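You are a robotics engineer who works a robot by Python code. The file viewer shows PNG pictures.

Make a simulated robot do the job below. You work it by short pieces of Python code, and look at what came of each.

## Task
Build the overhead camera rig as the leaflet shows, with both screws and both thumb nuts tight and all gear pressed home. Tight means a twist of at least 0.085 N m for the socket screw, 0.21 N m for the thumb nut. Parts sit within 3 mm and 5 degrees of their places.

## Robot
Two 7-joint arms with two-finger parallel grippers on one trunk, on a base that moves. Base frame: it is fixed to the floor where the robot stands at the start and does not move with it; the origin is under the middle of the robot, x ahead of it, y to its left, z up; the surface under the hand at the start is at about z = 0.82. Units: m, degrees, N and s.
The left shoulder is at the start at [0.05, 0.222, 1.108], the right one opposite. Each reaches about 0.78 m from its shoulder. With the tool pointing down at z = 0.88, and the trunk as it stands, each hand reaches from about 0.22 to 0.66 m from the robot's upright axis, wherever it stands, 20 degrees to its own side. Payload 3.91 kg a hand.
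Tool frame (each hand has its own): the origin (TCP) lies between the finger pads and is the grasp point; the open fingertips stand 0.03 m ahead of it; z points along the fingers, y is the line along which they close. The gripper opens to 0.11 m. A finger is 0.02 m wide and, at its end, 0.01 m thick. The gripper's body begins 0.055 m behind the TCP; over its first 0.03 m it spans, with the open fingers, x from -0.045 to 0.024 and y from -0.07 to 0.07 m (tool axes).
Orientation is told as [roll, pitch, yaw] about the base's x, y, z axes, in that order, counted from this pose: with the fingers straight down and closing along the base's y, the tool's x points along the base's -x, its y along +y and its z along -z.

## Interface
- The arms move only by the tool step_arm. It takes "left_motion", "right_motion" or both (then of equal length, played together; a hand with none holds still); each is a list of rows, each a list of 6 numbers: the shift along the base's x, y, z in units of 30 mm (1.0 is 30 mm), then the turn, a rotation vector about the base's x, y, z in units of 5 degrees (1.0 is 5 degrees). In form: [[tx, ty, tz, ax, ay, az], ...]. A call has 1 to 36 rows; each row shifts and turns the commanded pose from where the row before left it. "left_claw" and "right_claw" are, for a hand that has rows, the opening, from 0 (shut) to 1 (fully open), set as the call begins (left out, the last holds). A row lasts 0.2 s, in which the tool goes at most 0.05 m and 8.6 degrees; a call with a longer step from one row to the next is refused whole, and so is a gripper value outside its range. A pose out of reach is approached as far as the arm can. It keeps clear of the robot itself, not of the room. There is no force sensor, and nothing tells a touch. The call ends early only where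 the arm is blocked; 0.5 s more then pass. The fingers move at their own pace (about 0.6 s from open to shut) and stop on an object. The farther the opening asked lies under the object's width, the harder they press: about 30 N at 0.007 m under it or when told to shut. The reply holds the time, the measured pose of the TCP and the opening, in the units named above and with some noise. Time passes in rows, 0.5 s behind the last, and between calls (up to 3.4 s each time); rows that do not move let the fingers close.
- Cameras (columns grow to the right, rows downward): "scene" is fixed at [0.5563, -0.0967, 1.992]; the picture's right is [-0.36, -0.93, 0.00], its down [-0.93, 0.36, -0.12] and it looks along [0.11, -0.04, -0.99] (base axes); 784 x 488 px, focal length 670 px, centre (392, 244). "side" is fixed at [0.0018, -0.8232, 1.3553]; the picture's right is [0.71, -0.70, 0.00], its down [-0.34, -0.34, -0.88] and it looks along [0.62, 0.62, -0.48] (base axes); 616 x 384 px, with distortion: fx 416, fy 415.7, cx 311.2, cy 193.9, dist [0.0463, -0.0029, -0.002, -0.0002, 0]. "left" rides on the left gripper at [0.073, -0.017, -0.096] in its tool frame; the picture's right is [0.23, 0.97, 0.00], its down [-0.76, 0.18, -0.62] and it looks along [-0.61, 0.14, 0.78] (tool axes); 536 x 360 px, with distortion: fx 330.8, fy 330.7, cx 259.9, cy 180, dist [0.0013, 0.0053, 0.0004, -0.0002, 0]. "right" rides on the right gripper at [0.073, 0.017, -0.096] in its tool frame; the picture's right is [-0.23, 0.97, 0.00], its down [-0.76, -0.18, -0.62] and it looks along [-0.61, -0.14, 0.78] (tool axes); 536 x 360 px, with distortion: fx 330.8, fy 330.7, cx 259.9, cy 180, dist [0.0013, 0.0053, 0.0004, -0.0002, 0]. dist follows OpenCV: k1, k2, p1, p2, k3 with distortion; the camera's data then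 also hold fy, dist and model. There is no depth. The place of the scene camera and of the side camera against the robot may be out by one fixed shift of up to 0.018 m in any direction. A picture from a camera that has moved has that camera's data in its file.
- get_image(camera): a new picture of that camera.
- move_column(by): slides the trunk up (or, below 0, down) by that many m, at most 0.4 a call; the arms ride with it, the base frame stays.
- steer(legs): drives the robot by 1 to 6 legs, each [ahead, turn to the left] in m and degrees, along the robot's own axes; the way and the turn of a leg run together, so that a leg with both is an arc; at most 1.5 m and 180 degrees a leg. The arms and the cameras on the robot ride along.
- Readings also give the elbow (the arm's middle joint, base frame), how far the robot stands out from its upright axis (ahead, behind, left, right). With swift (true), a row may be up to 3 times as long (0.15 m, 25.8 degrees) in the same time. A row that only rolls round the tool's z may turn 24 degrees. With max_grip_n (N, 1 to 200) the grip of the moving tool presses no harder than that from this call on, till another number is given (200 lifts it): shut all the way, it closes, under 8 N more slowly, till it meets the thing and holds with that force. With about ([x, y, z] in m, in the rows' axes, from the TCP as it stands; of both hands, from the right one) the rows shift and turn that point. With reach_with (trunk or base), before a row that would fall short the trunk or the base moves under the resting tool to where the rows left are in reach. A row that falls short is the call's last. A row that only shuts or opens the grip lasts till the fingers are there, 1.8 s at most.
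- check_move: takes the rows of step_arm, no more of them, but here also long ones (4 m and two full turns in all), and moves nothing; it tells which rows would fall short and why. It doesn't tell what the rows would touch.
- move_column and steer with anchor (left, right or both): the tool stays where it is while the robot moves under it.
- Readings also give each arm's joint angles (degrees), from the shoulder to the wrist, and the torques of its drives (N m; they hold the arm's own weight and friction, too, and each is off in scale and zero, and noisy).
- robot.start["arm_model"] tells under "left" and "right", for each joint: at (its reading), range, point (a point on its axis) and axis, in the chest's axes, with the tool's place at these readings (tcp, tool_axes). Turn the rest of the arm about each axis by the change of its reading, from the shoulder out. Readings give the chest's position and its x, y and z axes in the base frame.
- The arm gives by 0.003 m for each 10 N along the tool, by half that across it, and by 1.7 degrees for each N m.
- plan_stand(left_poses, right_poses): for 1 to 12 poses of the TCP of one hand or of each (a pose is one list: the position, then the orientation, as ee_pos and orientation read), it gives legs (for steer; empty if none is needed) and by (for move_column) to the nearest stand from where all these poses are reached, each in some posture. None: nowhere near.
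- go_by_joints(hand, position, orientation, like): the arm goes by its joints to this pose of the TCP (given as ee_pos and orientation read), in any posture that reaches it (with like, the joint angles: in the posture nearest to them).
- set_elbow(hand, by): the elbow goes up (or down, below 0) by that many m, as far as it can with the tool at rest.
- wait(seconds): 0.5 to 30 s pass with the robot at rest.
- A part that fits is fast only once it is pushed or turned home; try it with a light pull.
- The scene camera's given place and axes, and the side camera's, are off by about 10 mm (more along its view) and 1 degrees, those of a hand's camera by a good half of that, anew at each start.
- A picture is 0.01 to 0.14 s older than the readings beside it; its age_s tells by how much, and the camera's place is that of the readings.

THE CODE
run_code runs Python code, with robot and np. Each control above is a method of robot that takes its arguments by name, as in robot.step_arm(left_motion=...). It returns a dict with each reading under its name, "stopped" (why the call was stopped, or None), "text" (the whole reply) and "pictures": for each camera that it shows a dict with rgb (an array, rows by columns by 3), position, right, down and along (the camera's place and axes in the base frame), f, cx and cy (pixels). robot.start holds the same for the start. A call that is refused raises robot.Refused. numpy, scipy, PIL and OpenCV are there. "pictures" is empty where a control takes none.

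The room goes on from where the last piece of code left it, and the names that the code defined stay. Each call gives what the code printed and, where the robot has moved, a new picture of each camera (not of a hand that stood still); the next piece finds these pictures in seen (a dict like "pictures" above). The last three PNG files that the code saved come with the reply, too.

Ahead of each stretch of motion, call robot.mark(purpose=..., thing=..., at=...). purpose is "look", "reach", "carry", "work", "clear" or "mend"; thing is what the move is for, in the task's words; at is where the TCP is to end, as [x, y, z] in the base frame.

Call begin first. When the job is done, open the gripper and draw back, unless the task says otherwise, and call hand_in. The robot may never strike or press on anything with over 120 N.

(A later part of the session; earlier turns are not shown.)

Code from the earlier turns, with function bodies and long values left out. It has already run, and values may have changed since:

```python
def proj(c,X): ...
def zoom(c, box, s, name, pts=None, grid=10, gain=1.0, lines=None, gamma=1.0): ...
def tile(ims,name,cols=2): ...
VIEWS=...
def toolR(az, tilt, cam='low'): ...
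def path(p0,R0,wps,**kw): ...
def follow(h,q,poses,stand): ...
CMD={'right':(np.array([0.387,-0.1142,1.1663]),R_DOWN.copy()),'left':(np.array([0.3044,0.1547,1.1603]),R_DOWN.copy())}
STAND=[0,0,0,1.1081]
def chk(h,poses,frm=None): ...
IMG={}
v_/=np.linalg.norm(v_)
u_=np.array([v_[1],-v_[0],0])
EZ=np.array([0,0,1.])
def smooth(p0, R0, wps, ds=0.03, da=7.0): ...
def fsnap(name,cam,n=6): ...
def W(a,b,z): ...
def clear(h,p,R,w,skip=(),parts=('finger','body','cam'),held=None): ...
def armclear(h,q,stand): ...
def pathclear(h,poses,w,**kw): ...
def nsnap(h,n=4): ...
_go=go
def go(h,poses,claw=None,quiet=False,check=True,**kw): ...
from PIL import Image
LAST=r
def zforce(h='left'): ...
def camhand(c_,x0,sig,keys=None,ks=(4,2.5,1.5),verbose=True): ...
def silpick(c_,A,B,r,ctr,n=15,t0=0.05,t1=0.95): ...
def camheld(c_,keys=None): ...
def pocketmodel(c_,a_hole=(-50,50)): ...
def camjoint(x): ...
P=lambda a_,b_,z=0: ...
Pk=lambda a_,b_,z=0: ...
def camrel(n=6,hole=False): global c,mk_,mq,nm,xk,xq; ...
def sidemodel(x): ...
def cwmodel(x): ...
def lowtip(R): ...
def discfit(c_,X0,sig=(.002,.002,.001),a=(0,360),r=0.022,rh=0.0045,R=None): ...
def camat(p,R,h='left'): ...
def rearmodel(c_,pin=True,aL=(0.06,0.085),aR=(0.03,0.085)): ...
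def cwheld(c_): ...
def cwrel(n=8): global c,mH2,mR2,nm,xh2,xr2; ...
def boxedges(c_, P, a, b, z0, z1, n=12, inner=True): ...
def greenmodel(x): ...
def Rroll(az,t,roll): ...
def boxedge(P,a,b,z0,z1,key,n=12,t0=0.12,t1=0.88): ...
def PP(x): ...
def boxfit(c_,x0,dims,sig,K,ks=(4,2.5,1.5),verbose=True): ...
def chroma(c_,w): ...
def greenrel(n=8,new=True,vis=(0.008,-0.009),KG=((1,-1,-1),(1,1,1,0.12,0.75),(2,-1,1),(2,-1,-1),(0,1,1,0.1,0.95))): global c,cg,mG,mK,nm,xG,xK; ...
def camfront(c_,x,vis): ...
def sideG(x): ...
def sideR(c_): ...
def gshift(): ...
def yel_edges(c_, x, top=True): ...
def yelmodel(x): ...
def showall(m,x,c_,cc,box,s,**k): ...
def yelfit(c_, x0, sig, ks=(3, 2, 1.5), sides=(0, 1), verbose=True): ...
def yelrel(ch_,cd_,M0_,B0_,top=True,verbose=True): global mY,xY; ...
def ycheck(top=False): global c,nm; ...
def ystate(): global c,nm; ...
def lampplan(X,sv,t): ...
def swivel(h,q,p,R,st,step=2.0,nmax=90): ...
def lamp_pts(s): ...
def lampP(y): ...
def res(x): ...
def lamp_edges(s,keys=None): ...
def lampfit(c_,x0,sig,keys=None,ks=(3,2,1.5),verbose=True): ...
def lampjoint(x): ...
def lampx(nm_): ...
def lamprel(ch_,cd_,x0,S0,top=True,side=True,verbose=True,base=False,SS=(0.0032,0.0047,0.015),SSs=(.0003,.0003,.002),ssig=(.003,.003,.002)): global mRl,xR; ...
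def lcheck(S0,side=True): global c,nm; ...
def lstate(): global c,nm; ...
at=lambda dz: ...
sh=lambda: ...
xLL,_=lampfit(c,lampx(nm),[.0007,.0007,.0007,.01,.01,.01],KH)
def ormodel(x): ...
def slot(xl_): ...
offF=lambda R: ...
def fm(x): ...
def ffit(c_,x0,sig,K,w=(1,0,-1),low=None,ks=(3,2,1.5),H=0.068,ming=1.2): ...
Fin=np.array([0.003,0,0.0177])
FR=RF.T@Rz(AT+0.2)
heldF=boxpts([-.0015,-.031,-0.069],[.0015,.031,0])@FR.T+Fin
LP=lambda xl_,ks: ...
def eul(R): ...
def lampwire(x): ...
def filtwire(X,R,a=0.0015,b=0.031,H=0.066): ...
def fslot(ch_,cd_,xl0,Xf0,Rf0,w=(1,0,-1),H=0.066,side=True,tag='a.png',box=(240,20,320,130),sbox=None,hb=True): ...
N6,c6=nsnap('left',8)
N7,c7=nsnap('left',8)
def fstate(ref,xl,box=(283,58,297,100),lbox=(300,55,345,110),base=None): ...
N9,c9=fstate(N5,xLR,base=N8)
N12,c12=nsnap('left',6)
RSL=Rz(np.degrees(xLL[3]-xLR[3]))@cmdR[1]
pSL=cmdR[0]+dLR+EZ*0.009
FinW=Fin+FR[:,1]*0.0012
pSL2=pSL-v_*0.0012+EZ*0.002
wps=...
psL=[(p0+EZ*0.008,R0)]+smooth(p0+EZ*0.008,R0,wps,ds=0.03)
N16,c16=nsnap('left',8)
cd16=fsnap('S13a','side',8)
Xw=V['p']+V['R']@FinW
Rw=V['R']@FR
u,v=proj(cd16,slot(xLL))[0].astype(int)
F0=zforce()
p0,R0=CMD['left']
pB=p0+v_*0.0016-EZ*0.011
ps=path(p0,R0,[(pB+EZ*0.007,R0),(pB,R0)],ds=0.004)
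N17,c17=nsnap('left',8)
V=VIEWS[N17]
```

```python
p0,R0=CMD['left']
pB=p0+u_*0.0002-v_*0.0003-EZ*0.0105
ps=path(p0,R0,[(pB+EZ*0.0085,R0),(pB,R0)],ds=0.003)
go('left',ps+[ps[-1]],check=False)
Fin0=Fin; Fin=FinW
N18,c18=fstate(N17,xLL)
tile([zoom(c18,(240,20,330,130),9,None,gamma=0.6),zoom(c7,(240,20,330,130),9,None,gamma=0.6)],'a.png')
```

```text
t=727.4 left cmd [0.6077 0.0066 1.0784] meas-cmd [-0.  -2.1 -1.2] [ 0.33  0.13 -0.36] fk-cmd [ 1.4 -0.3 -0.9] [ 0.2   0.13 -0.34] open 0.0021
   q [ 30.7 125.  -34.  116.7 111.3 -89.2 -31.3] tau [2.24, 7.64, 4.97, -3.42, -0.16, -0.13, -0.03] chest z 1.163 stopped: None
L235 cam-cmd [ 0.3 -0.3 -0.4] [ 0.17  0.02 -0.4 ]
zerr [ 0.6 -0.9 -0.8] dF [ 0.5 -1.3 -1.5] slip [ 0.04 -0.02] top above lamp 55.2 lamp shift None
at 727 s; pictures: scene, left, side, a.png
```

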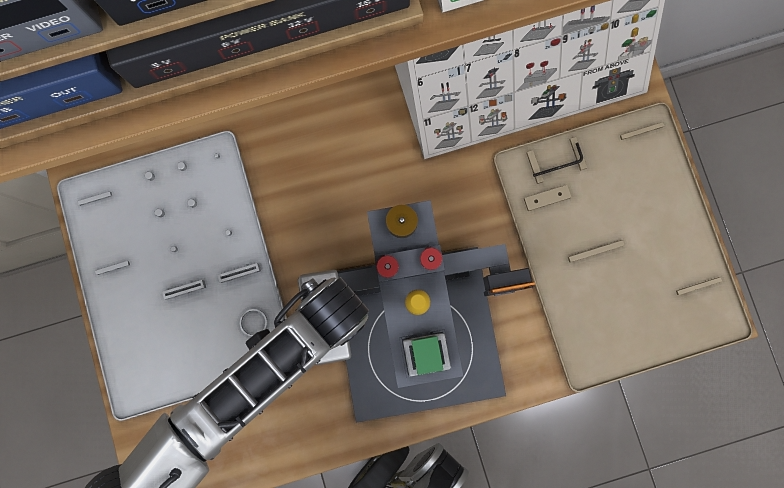

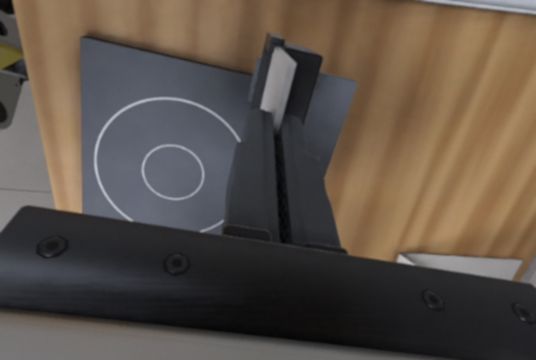

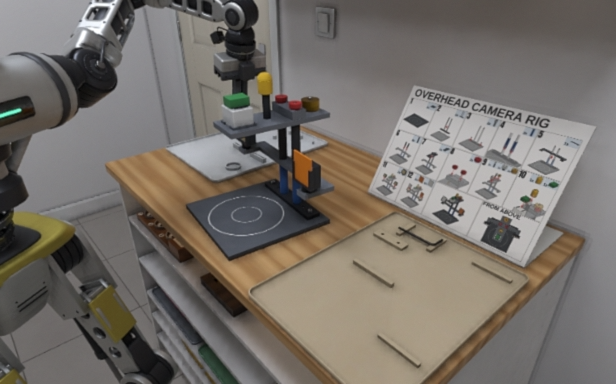

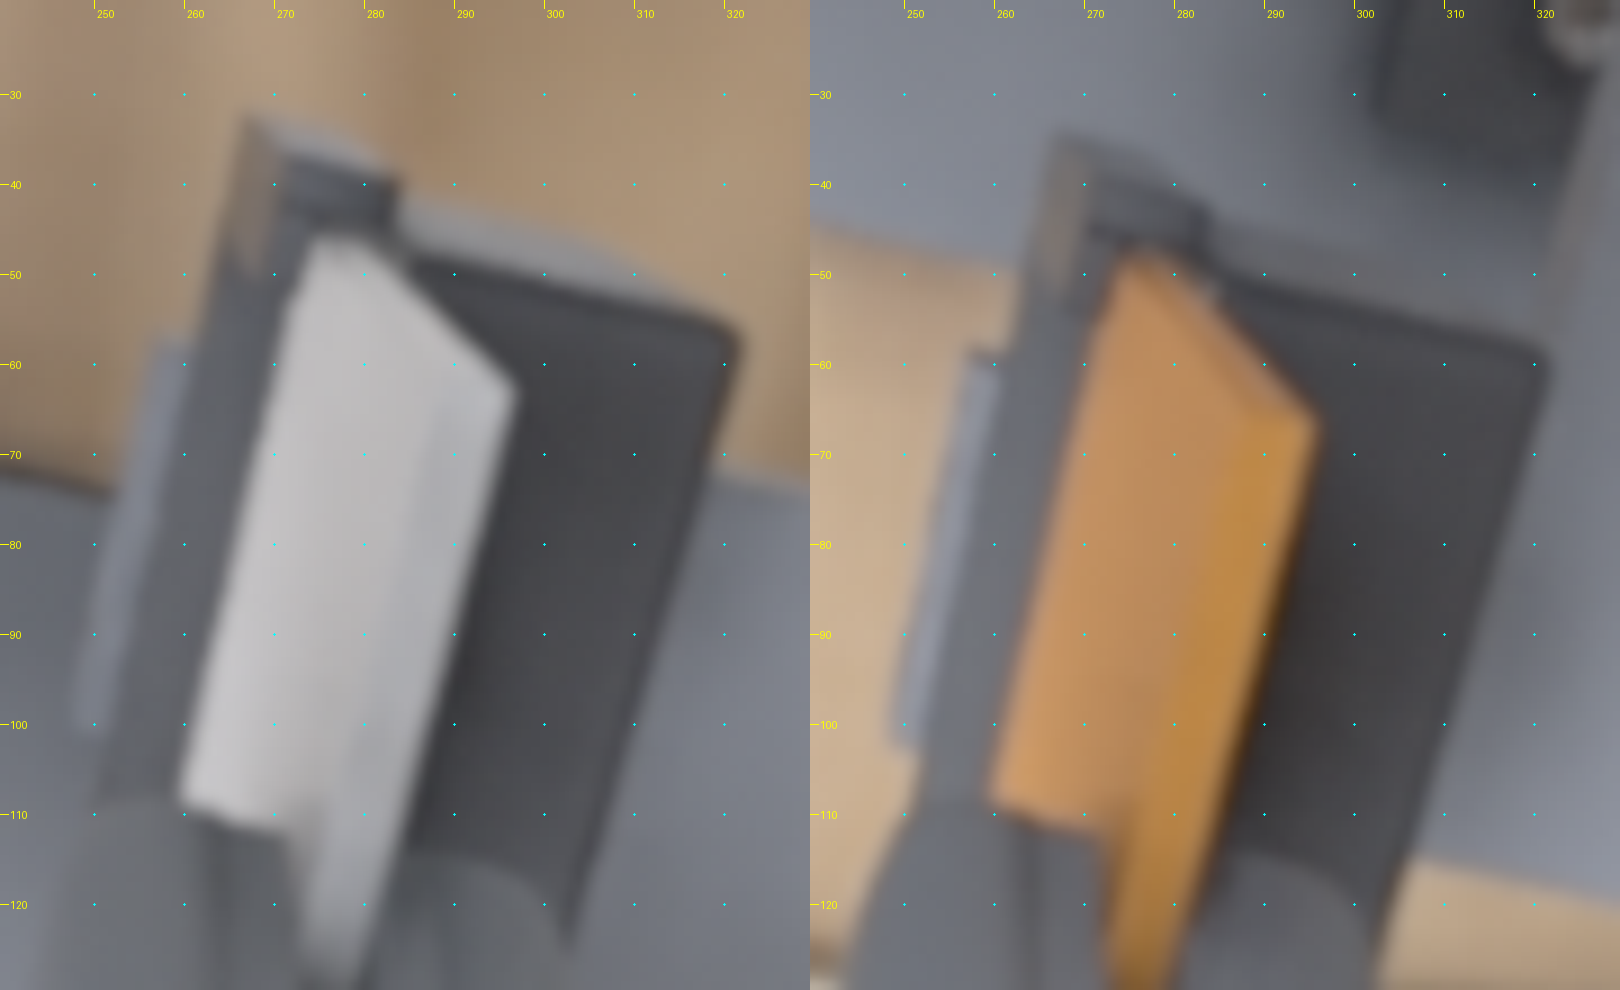

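```python
p0,R0=CMD['left']
pSeatW=p0-EZ*0.0358
ps=path(p0,R0,[(pSeatW+EZ*0.005,R0,dict(ds=0.006)),(pSeatW,R0,dict(ds=0.0025))])
print(pathclear('left',ps,0.003,skip=('lampL',)))
go('left',ps,check=False)
N19,c19=fstate(N17,xLL); cd19=fsnap('S13b','side',8)
```

```text
((0.0406, 'body', 'headblock'), 7)
t=729.3 left cmd [0.6077 0.0066 1.0426] meas-cmd [ 1.1 -0.6 -0.1] [ 0.33  0.13 -0.26] fk-cmd [ 1.5  0.3 -0.3] [ 0.16  0.13 -0.38] open 0.0021
   q [ 30.3 123.  -39.  118.8 107.4 -84.2 -29.4] tau [2.2, 7.94, 4.94, -2.85, -0.24, -0.15, 0.02] chest z 1.163 stopped: None
L236 cam-cmd [ 1.8 -0.1 -0.4] [ 0.23  0.11 -0.38]
zerr [ 1.4 -0.1 -0.2] dF [-0.1 -0.6 -0.8] slip [ 0.18 -0.15] top above lamp 20.0 lamp shift None
at 729 s; pictures: scene, left, side
```

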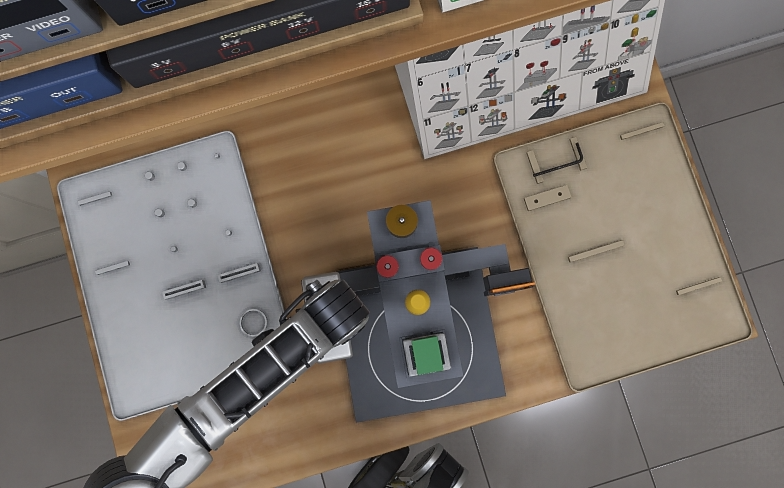

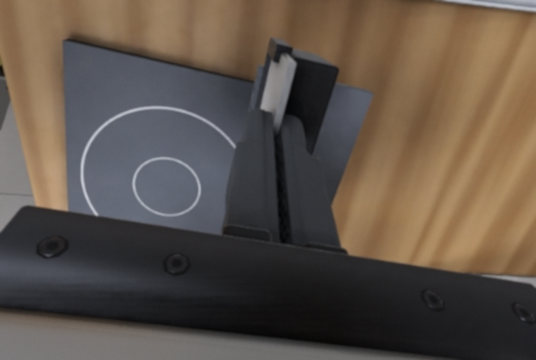

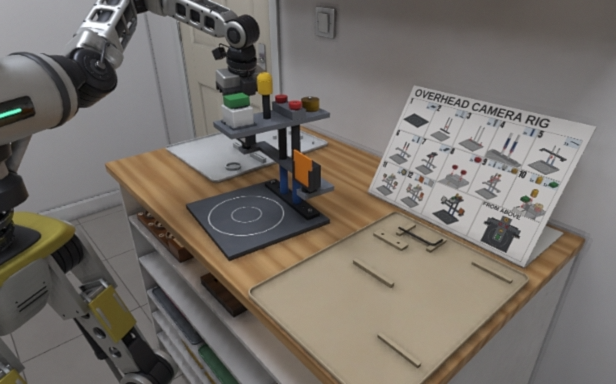

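```python
p0,R0=CMD['left']
robot.mark(purpose='work',thing='white filter',at=list(p0-EZ*0.001))
ps=[(p0-EZ*d,R0) for d in (0.0025,0.005,0.0078,0.0078)]
_go('left',ps,None,True)
N20,c20=fstate(N17,xLL,base=N19)
tile([zoom(c20,(240,20,350,130),8,None,gamma=0.6),zoom(c9,(240,20,350,130),8,None,gamma=0.6)],'a.png')
```

```text
L237 cam-cmd [-0.7  0.8  6.7] [ 0.2  -0.12 -0.43]
zerr [0.8 0.3 6.4] dF [  0.   -2.  -13.3] slip [ 0.24 -0.1 ] top above lamp 18.8 lamp shift [ 0.53 -0.12]
at 730 s; pictures: scene, side, a.png
```

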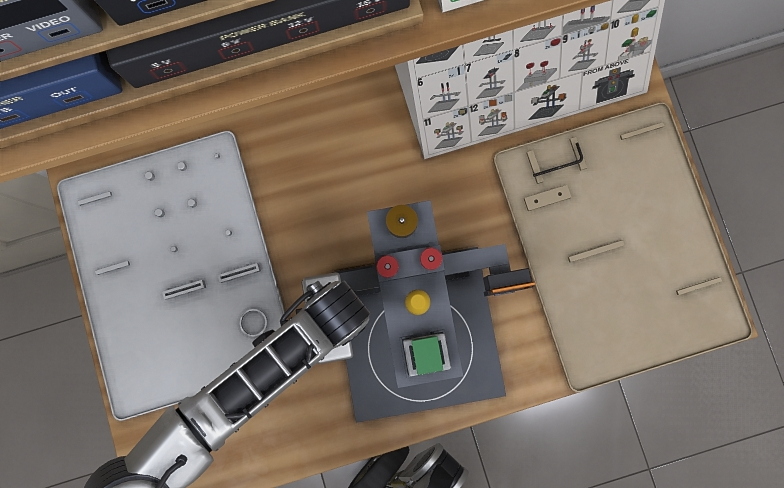

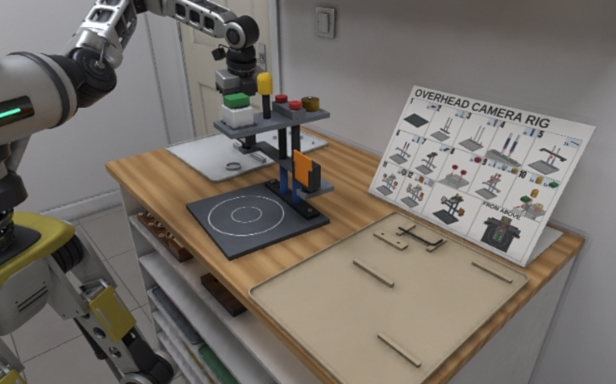

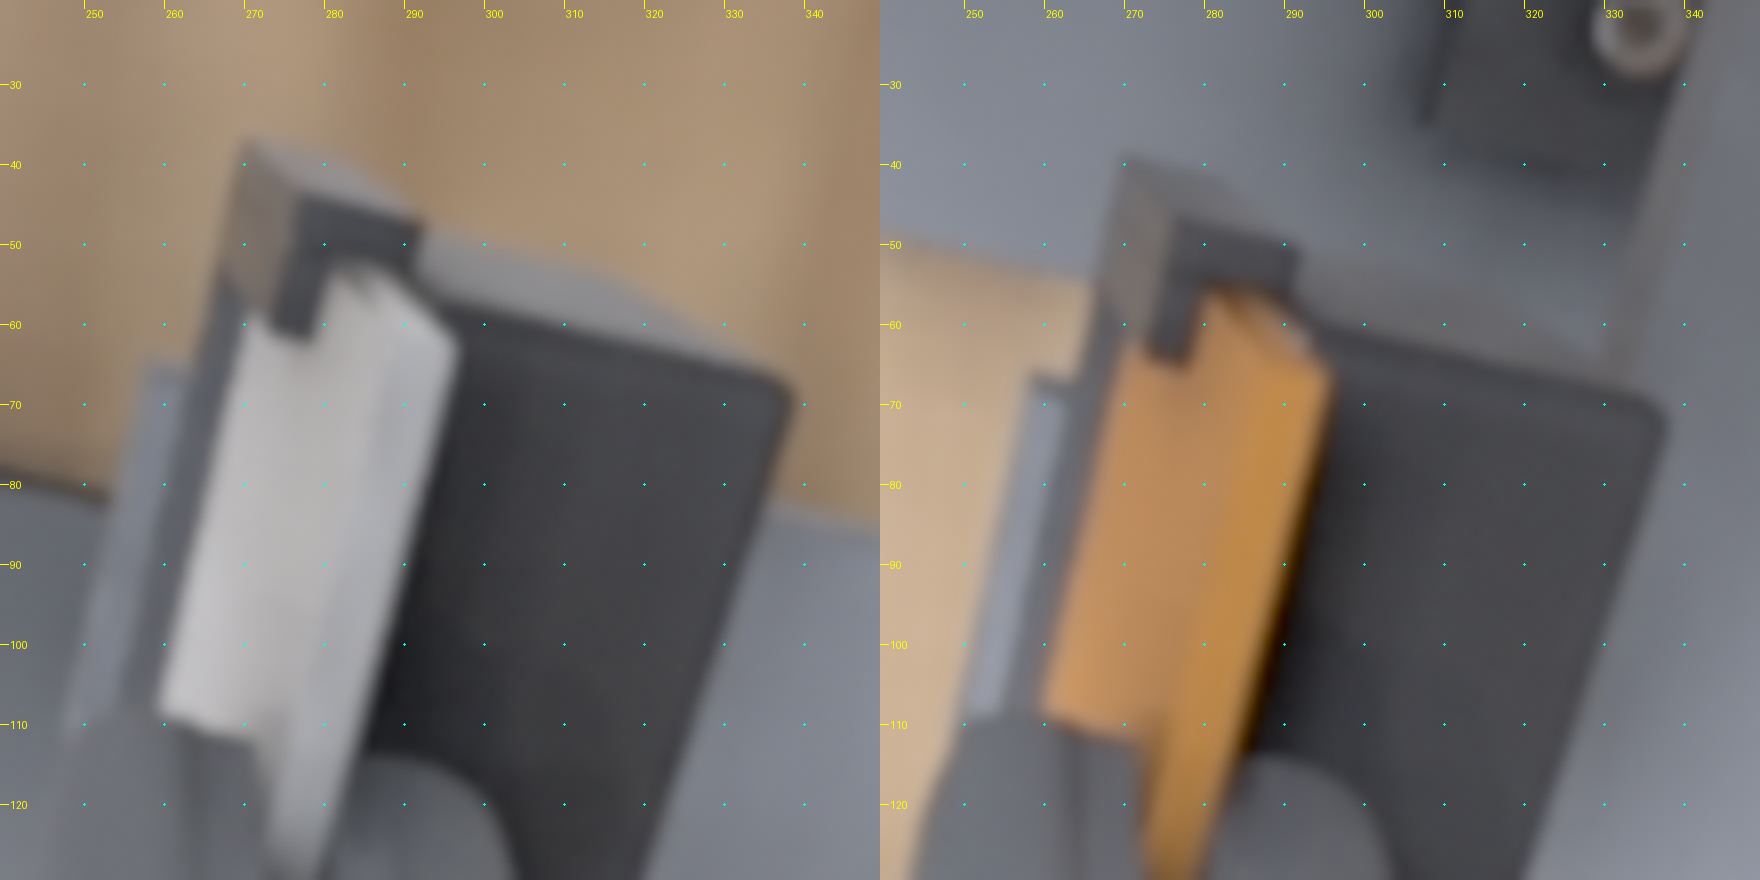

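```python
p0,R0=CMD['left']
pRel=pSeatW-EZ*0.0015
_go('left',[(pSeatW-EZ*0.004,R0),(pRel,R0)],None,True)
pEnd=W(-0.17,0.30,0.30); REnd=toolR(78.8,0,'up')
psE=smooth(pRel,R0,[(pRel+EZ*0.035,R0),(W(-0.09,0.19,0.285),toolR(78.8,8,'up')),(pEnd,REnd)],ds=0.035)
print(pEnd,len(psE),pathclear('left',psE,0.05),chk('left',psE))
Q,E=follow('left',np.array(LAST['left_joint angles']),psE,STAND); print(E.max(), min(armclear('left',q,STAND) for q in Q),Q[-1].round(0))
robot.mark(purpose='clear',thing='white filter',at=list(pEnd))
go('left',[(pRel,R0)],claw=0.18,check=False)
N21,c21=nsnap('left',6)
tile([zoom(c21,(220,20,360,220),5,None,gamma=0.6),zoom(c12,(220,20,360,220),5,None,gamma=0.6)],'a.png')
```

```text
left hand would fall short: row 8 (row 8: joint 2, 6 at its end (1 is at the shoulder); short by 0.015 m and 1.0 degrees; another posture of the arm reaches the last pose; with reach_with the robot looks for a place from which the rows are in reach)
[0.5304 0.1894 1.1313] 8 ((0.0357, 'finger', 'lampL'), 0) False
0.020796613338489412 (0.0794, 'fore', 'beaconOn') [  84.  146.  -56.  121.  111. -114.  -55.]
t=731.5 left cmd [0.6077 0.0066 1.0411] meas-cmd [ 0.5 -0.3  0.1] [ 0.23  0.15 -0.36] fk-cmd [1.9 0.3 1.5] [ 0.15  0.03 -0.35] open 0.0198
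   q [ 30.3 122.9 -39.1 118.8 107.2 -84.1 -29.3] tau [2.44, 7.77, 5.1, -3.03, -0.21, -0.21, -0.03] chest z 1.1641 stopped: None
L238 cam-cmd [0.8 0.9 1.4] [ 0.21  0.12 -0.32]
at 732 s; pictures: scene, left, side, a.png
```

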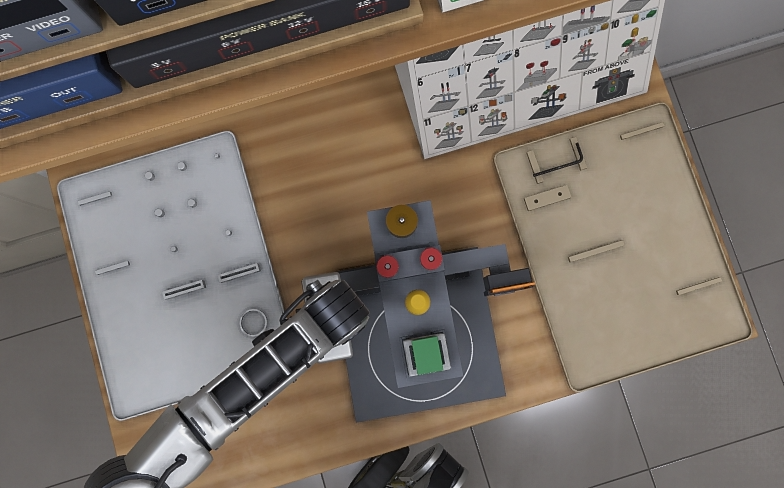

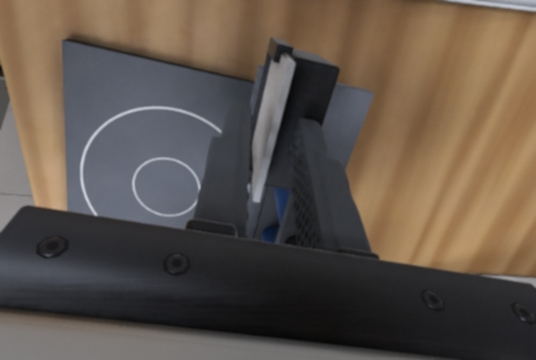

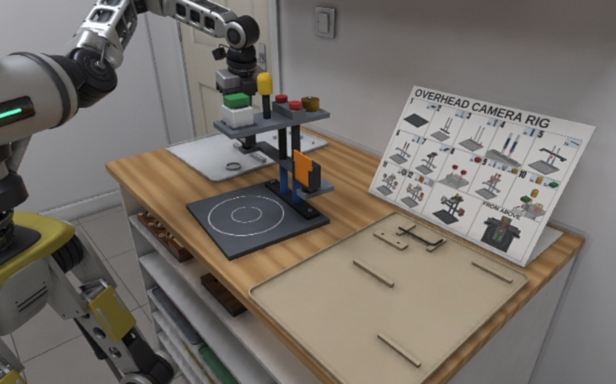

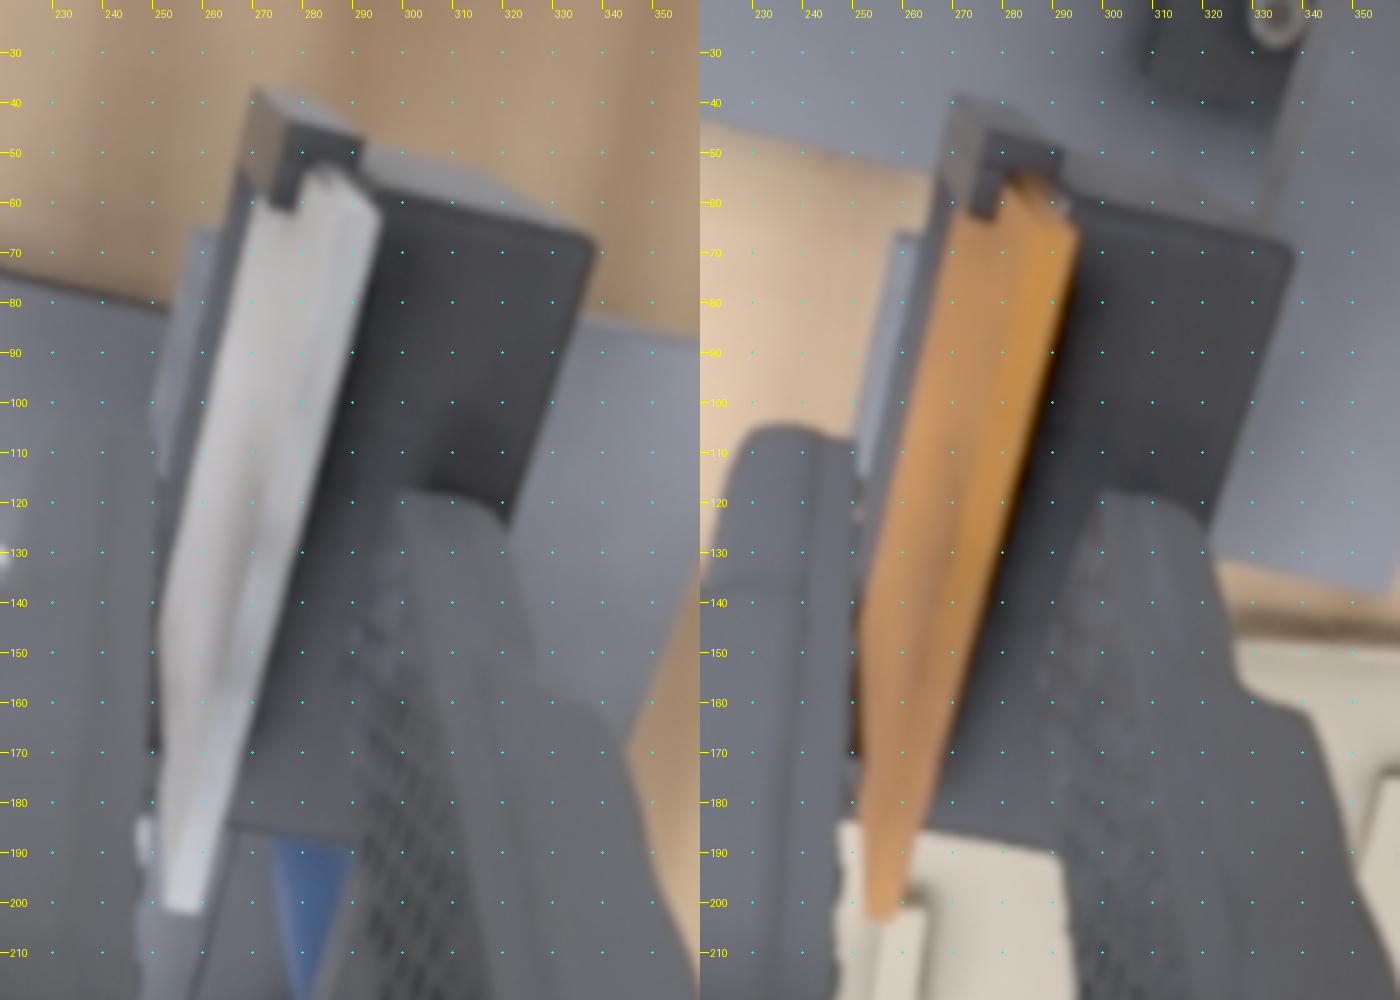

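```python
p0,R0=CMD['left']
for pe,Re in [(W(-0.10,0.31,0.275),toolR(78.8,6,'up')),(W(-0.08,0.31,0.275),R0),(W(-0.12,0.30,0.265),R0)]:
    ps=smooth(p0,R0,[(p0+EZ*0.035,R0),(W(-0.07,0.20,0.272),R0),(pe,Re)],ds=0.035)
    Q,E=follow('left',np.array(LAST['left_joint angles']),ps,STAND)
    print(pe,len(ps),pathclear('left',ps[1:],0.02),chk('left',ps),E.max(), min(armclear('left',q,STAND) for q in Q),Q[-1].round(0),clear('left',pe,Re,0.11))
```

```text
[0.6009 0.1849 1.1063] 7 ((0.0539, 'finger', 'lampL'), 0) True 0.00010663672856936438 (0.0801, 'fore', 'beaconOn') [ 68. 145. -62. 114. 107. -98. -63.] (0.1435, 'finger', 'lampL')
[0.6205 0.1808 1.1063] 7 ((0.0534, 'finger', 'lampL'), 0) True 8.307151166379242e-05 (0.0798, 'fore', 'beaconOn') [ 60. 143. -61. 113. 105. -96. -61.] (0.1463, 'finger', 'lampL')
[0.5793 0.1792 1.0963] 7 ((0.054, 'finger', 'lampL'), 0) True 0.00013245562370097378 (0.0799, 'fore', 'beaconOn') [  70.  146.  -62.  122.  103. -100.  -56.] (0.1327, 'finger', 'lampL')
at 732 s; pictures: scene, side
```

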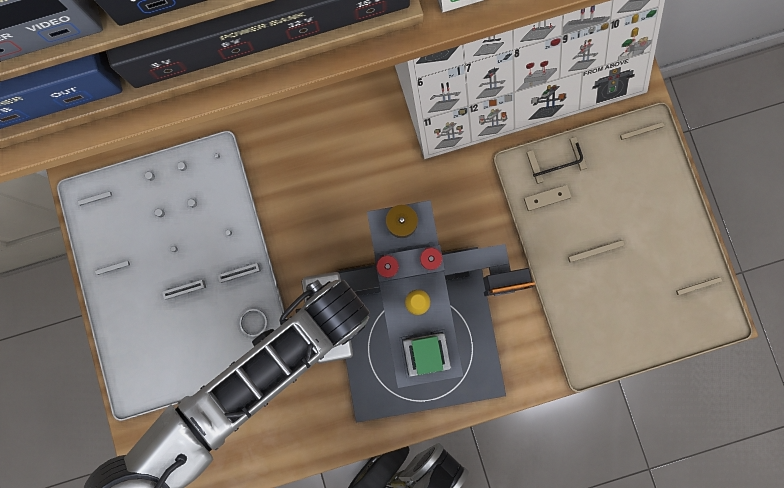

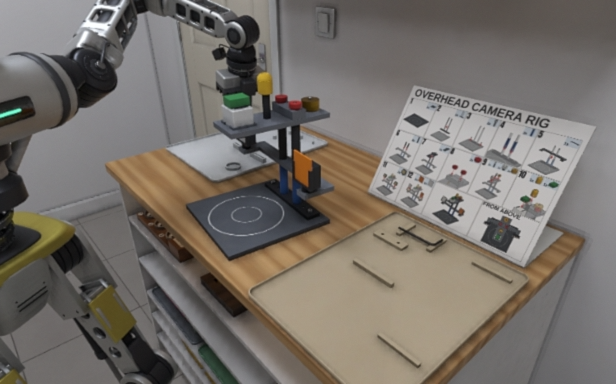

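```python
p0,R0=CMD['left']; pe,Re=W(-0.10,0.31,0.275),toolR(78.8,6,'up')
ps=[(p0+EZ*0.015,R0)]+smooth(p0+EZ*0.015,R0,[(p0+EZ*0.04,R0),(W(-0.07,0.20,0.272),R0),(pe,Re)],ds=0.035)
print(pathclear('left',ps,0.11))
robot.mark(purpose='clear',thing='white filter',at=list(pe))
go('left',ps+[ps[-1]],claw=1.0)
csE=fsnap('SCend','scene',12); cdE=fsnap('SDend','side',12); NE,cE=nsnap('left',8)
zoom(csE,(280,185,550,435),4.5,'a.png',grid=0,gamma=0.75)
zoom(cdE,(180,60,350,265),6,'b.png',grid=0,gamma=0.75)
zoom(cE,(0,0,536,360),2.5,'c.png',grid=0,gamma=0.75)
```

```text
((0.0361, 'finger', 'lampL'), 0)
t=733.6 left cmd [0.6009 0.1849 1.1063] meas-cmd [ 1.  -1.  -0.2] [ 0.08  0.39 -0.46] fk-cmd [1.  0.2 0.1] [ 0.17  0.42 -0.48] open 0.1097
   q [ 65.1 146.2 -62.6 113.7 108.6 -96.  -64.3] tau [-4.11, 3.17, 5.54, -2.79, -0.31, -0.04, 0.02] chest z 1.1642 stopped: None
L239 cam-cmd [-0.9  1.5  1. ] [ 0.22  0.3  -0.44]
at 734 s; pictures: scene, left, side, a.png, b.png, c.png
```

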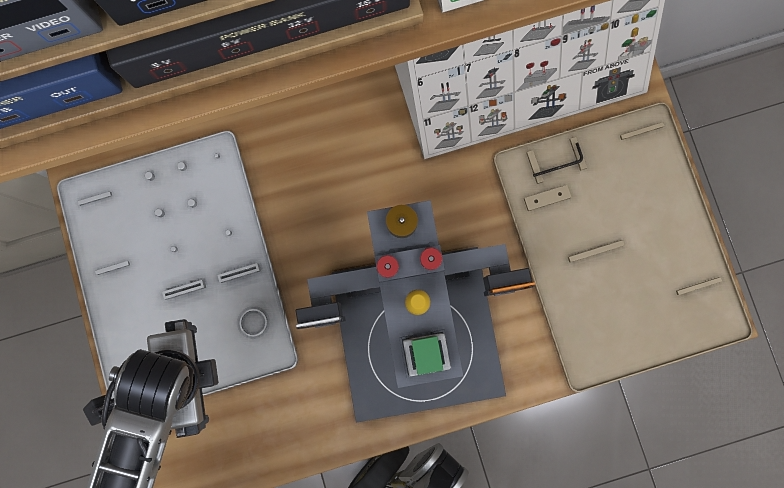

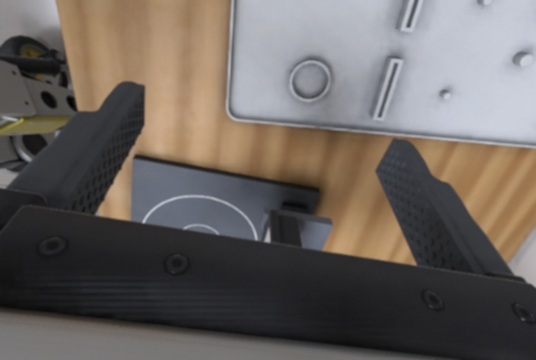

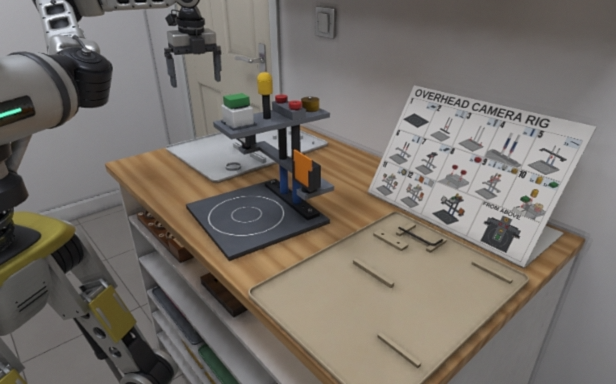

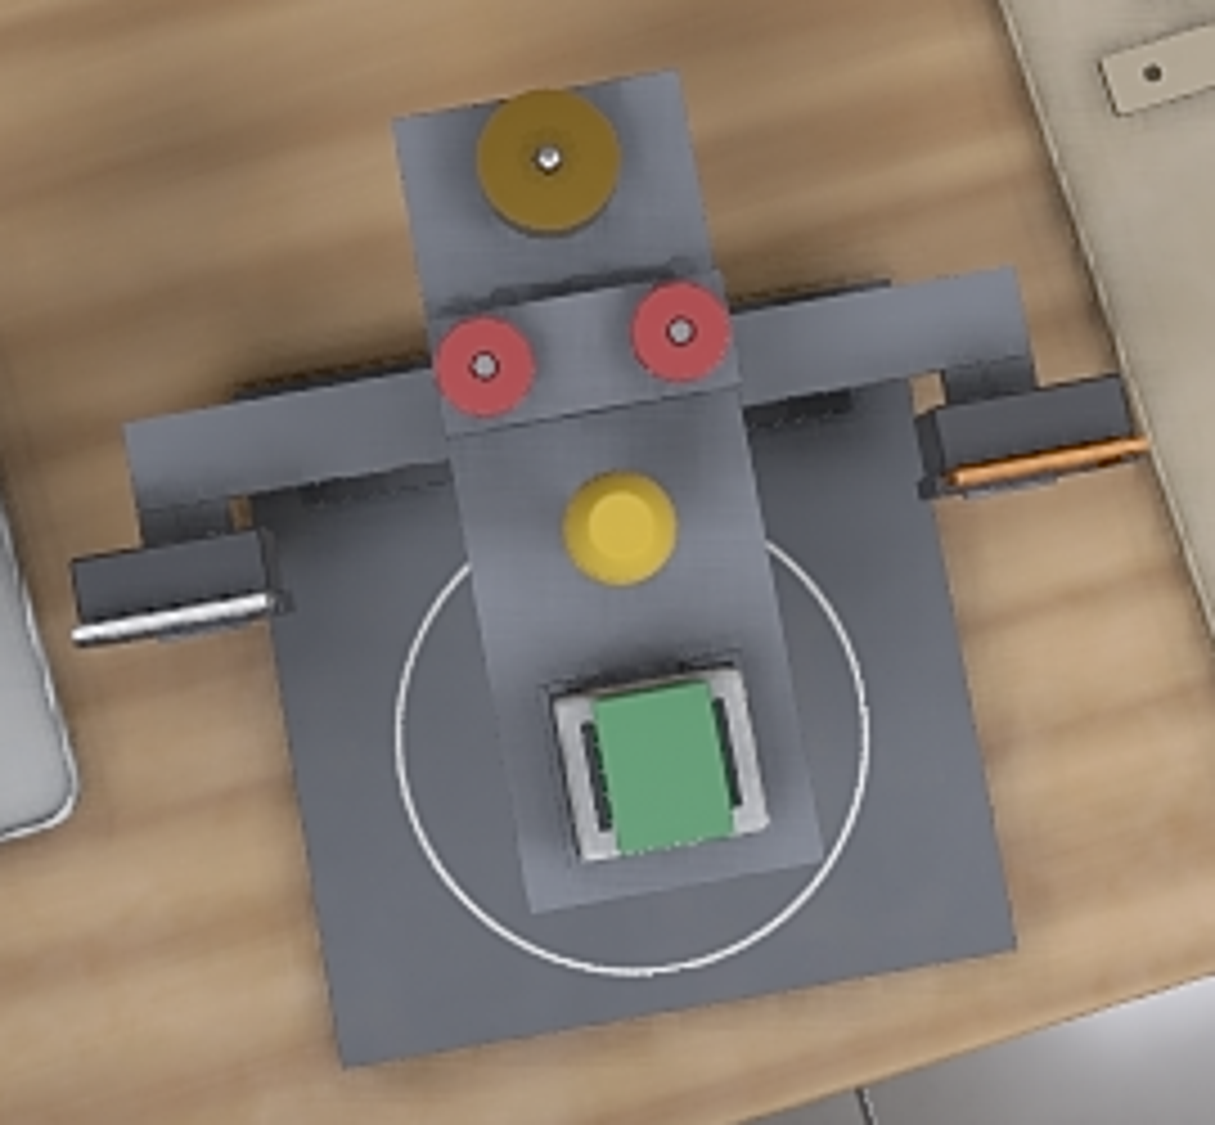

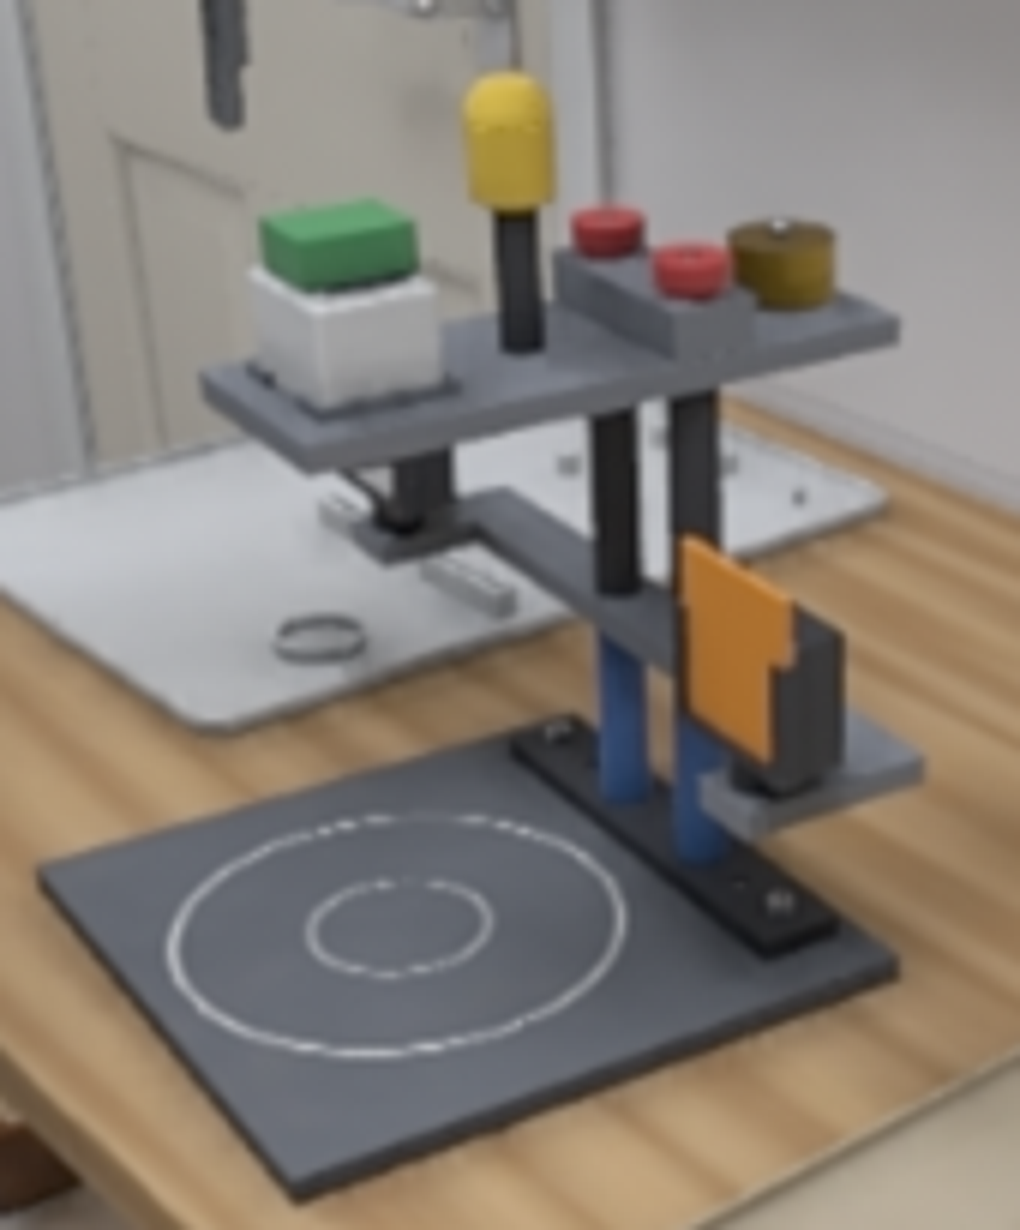

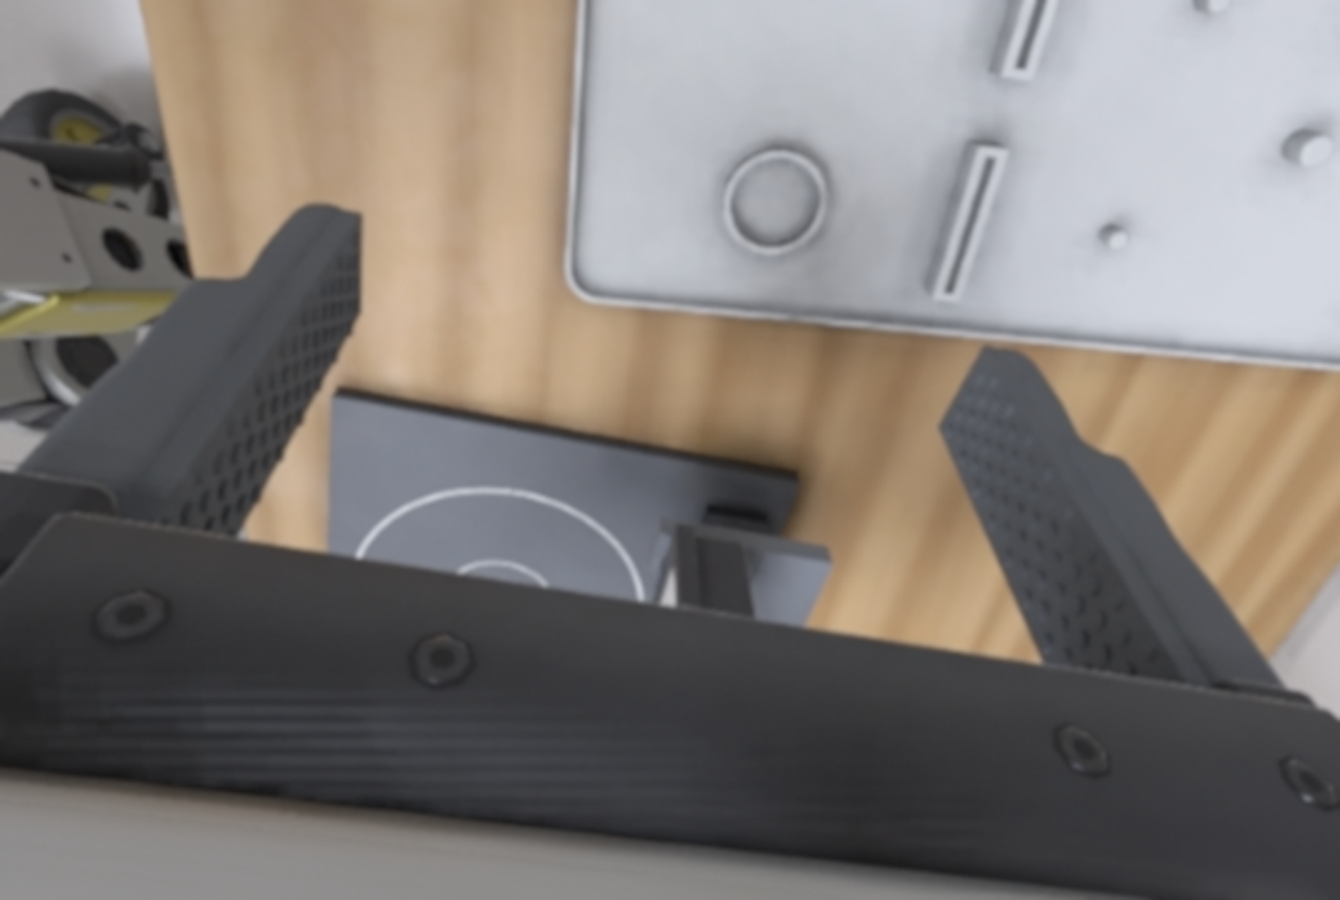

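```python
zoom(cdE,(365,80,600,270),7,'a.png',grid=0,gamma=1.2)
zoom(csE,(395,0,665,165),6,'b.png',grid=0,gamma=1.2)
s0=robot.start['pictures']['scene']['rgb']
Image.fromarray(np.vstack([s0,np.clip(csE['fl'] if 'fl' in csE else csE['rgb'],0,255).astype(np.uint8)])).resize((1176,1464),Image.BICUBIC).save('c.png')
print(len(IMG),[k for k in IMG][:60])
```

```text
303 ['R1', 'R0', 'L0', 'S', 'D', 'R2', 'R3', 'R4', 'R5', 'S5', 'D5', 'R6', 'S6', 'R7', 'S7', 'D7', 'R8', 'S8', 'D8', 'R9', 'R10', 'R11', 'R12', 'D12', 'R13', 'S13', 'D13', 'R14', 'R15', 'R16', 'R17', 'R18', 'R19', 'D19', 'S19', 'R20', 'D20', 'R21', 'R22', 'R23', 'R24', 'R25', 'R26', 'Sx', 'R27', 'R28', 'R29', 'R30', 'R31', 'R32', 'R33', 'R34', 'R35', 'R36', 'R37', 'R38', 'R39', 'R40', 'R41', 'R42']
at 734 s; pictures: a.png, b.png, c.png
```

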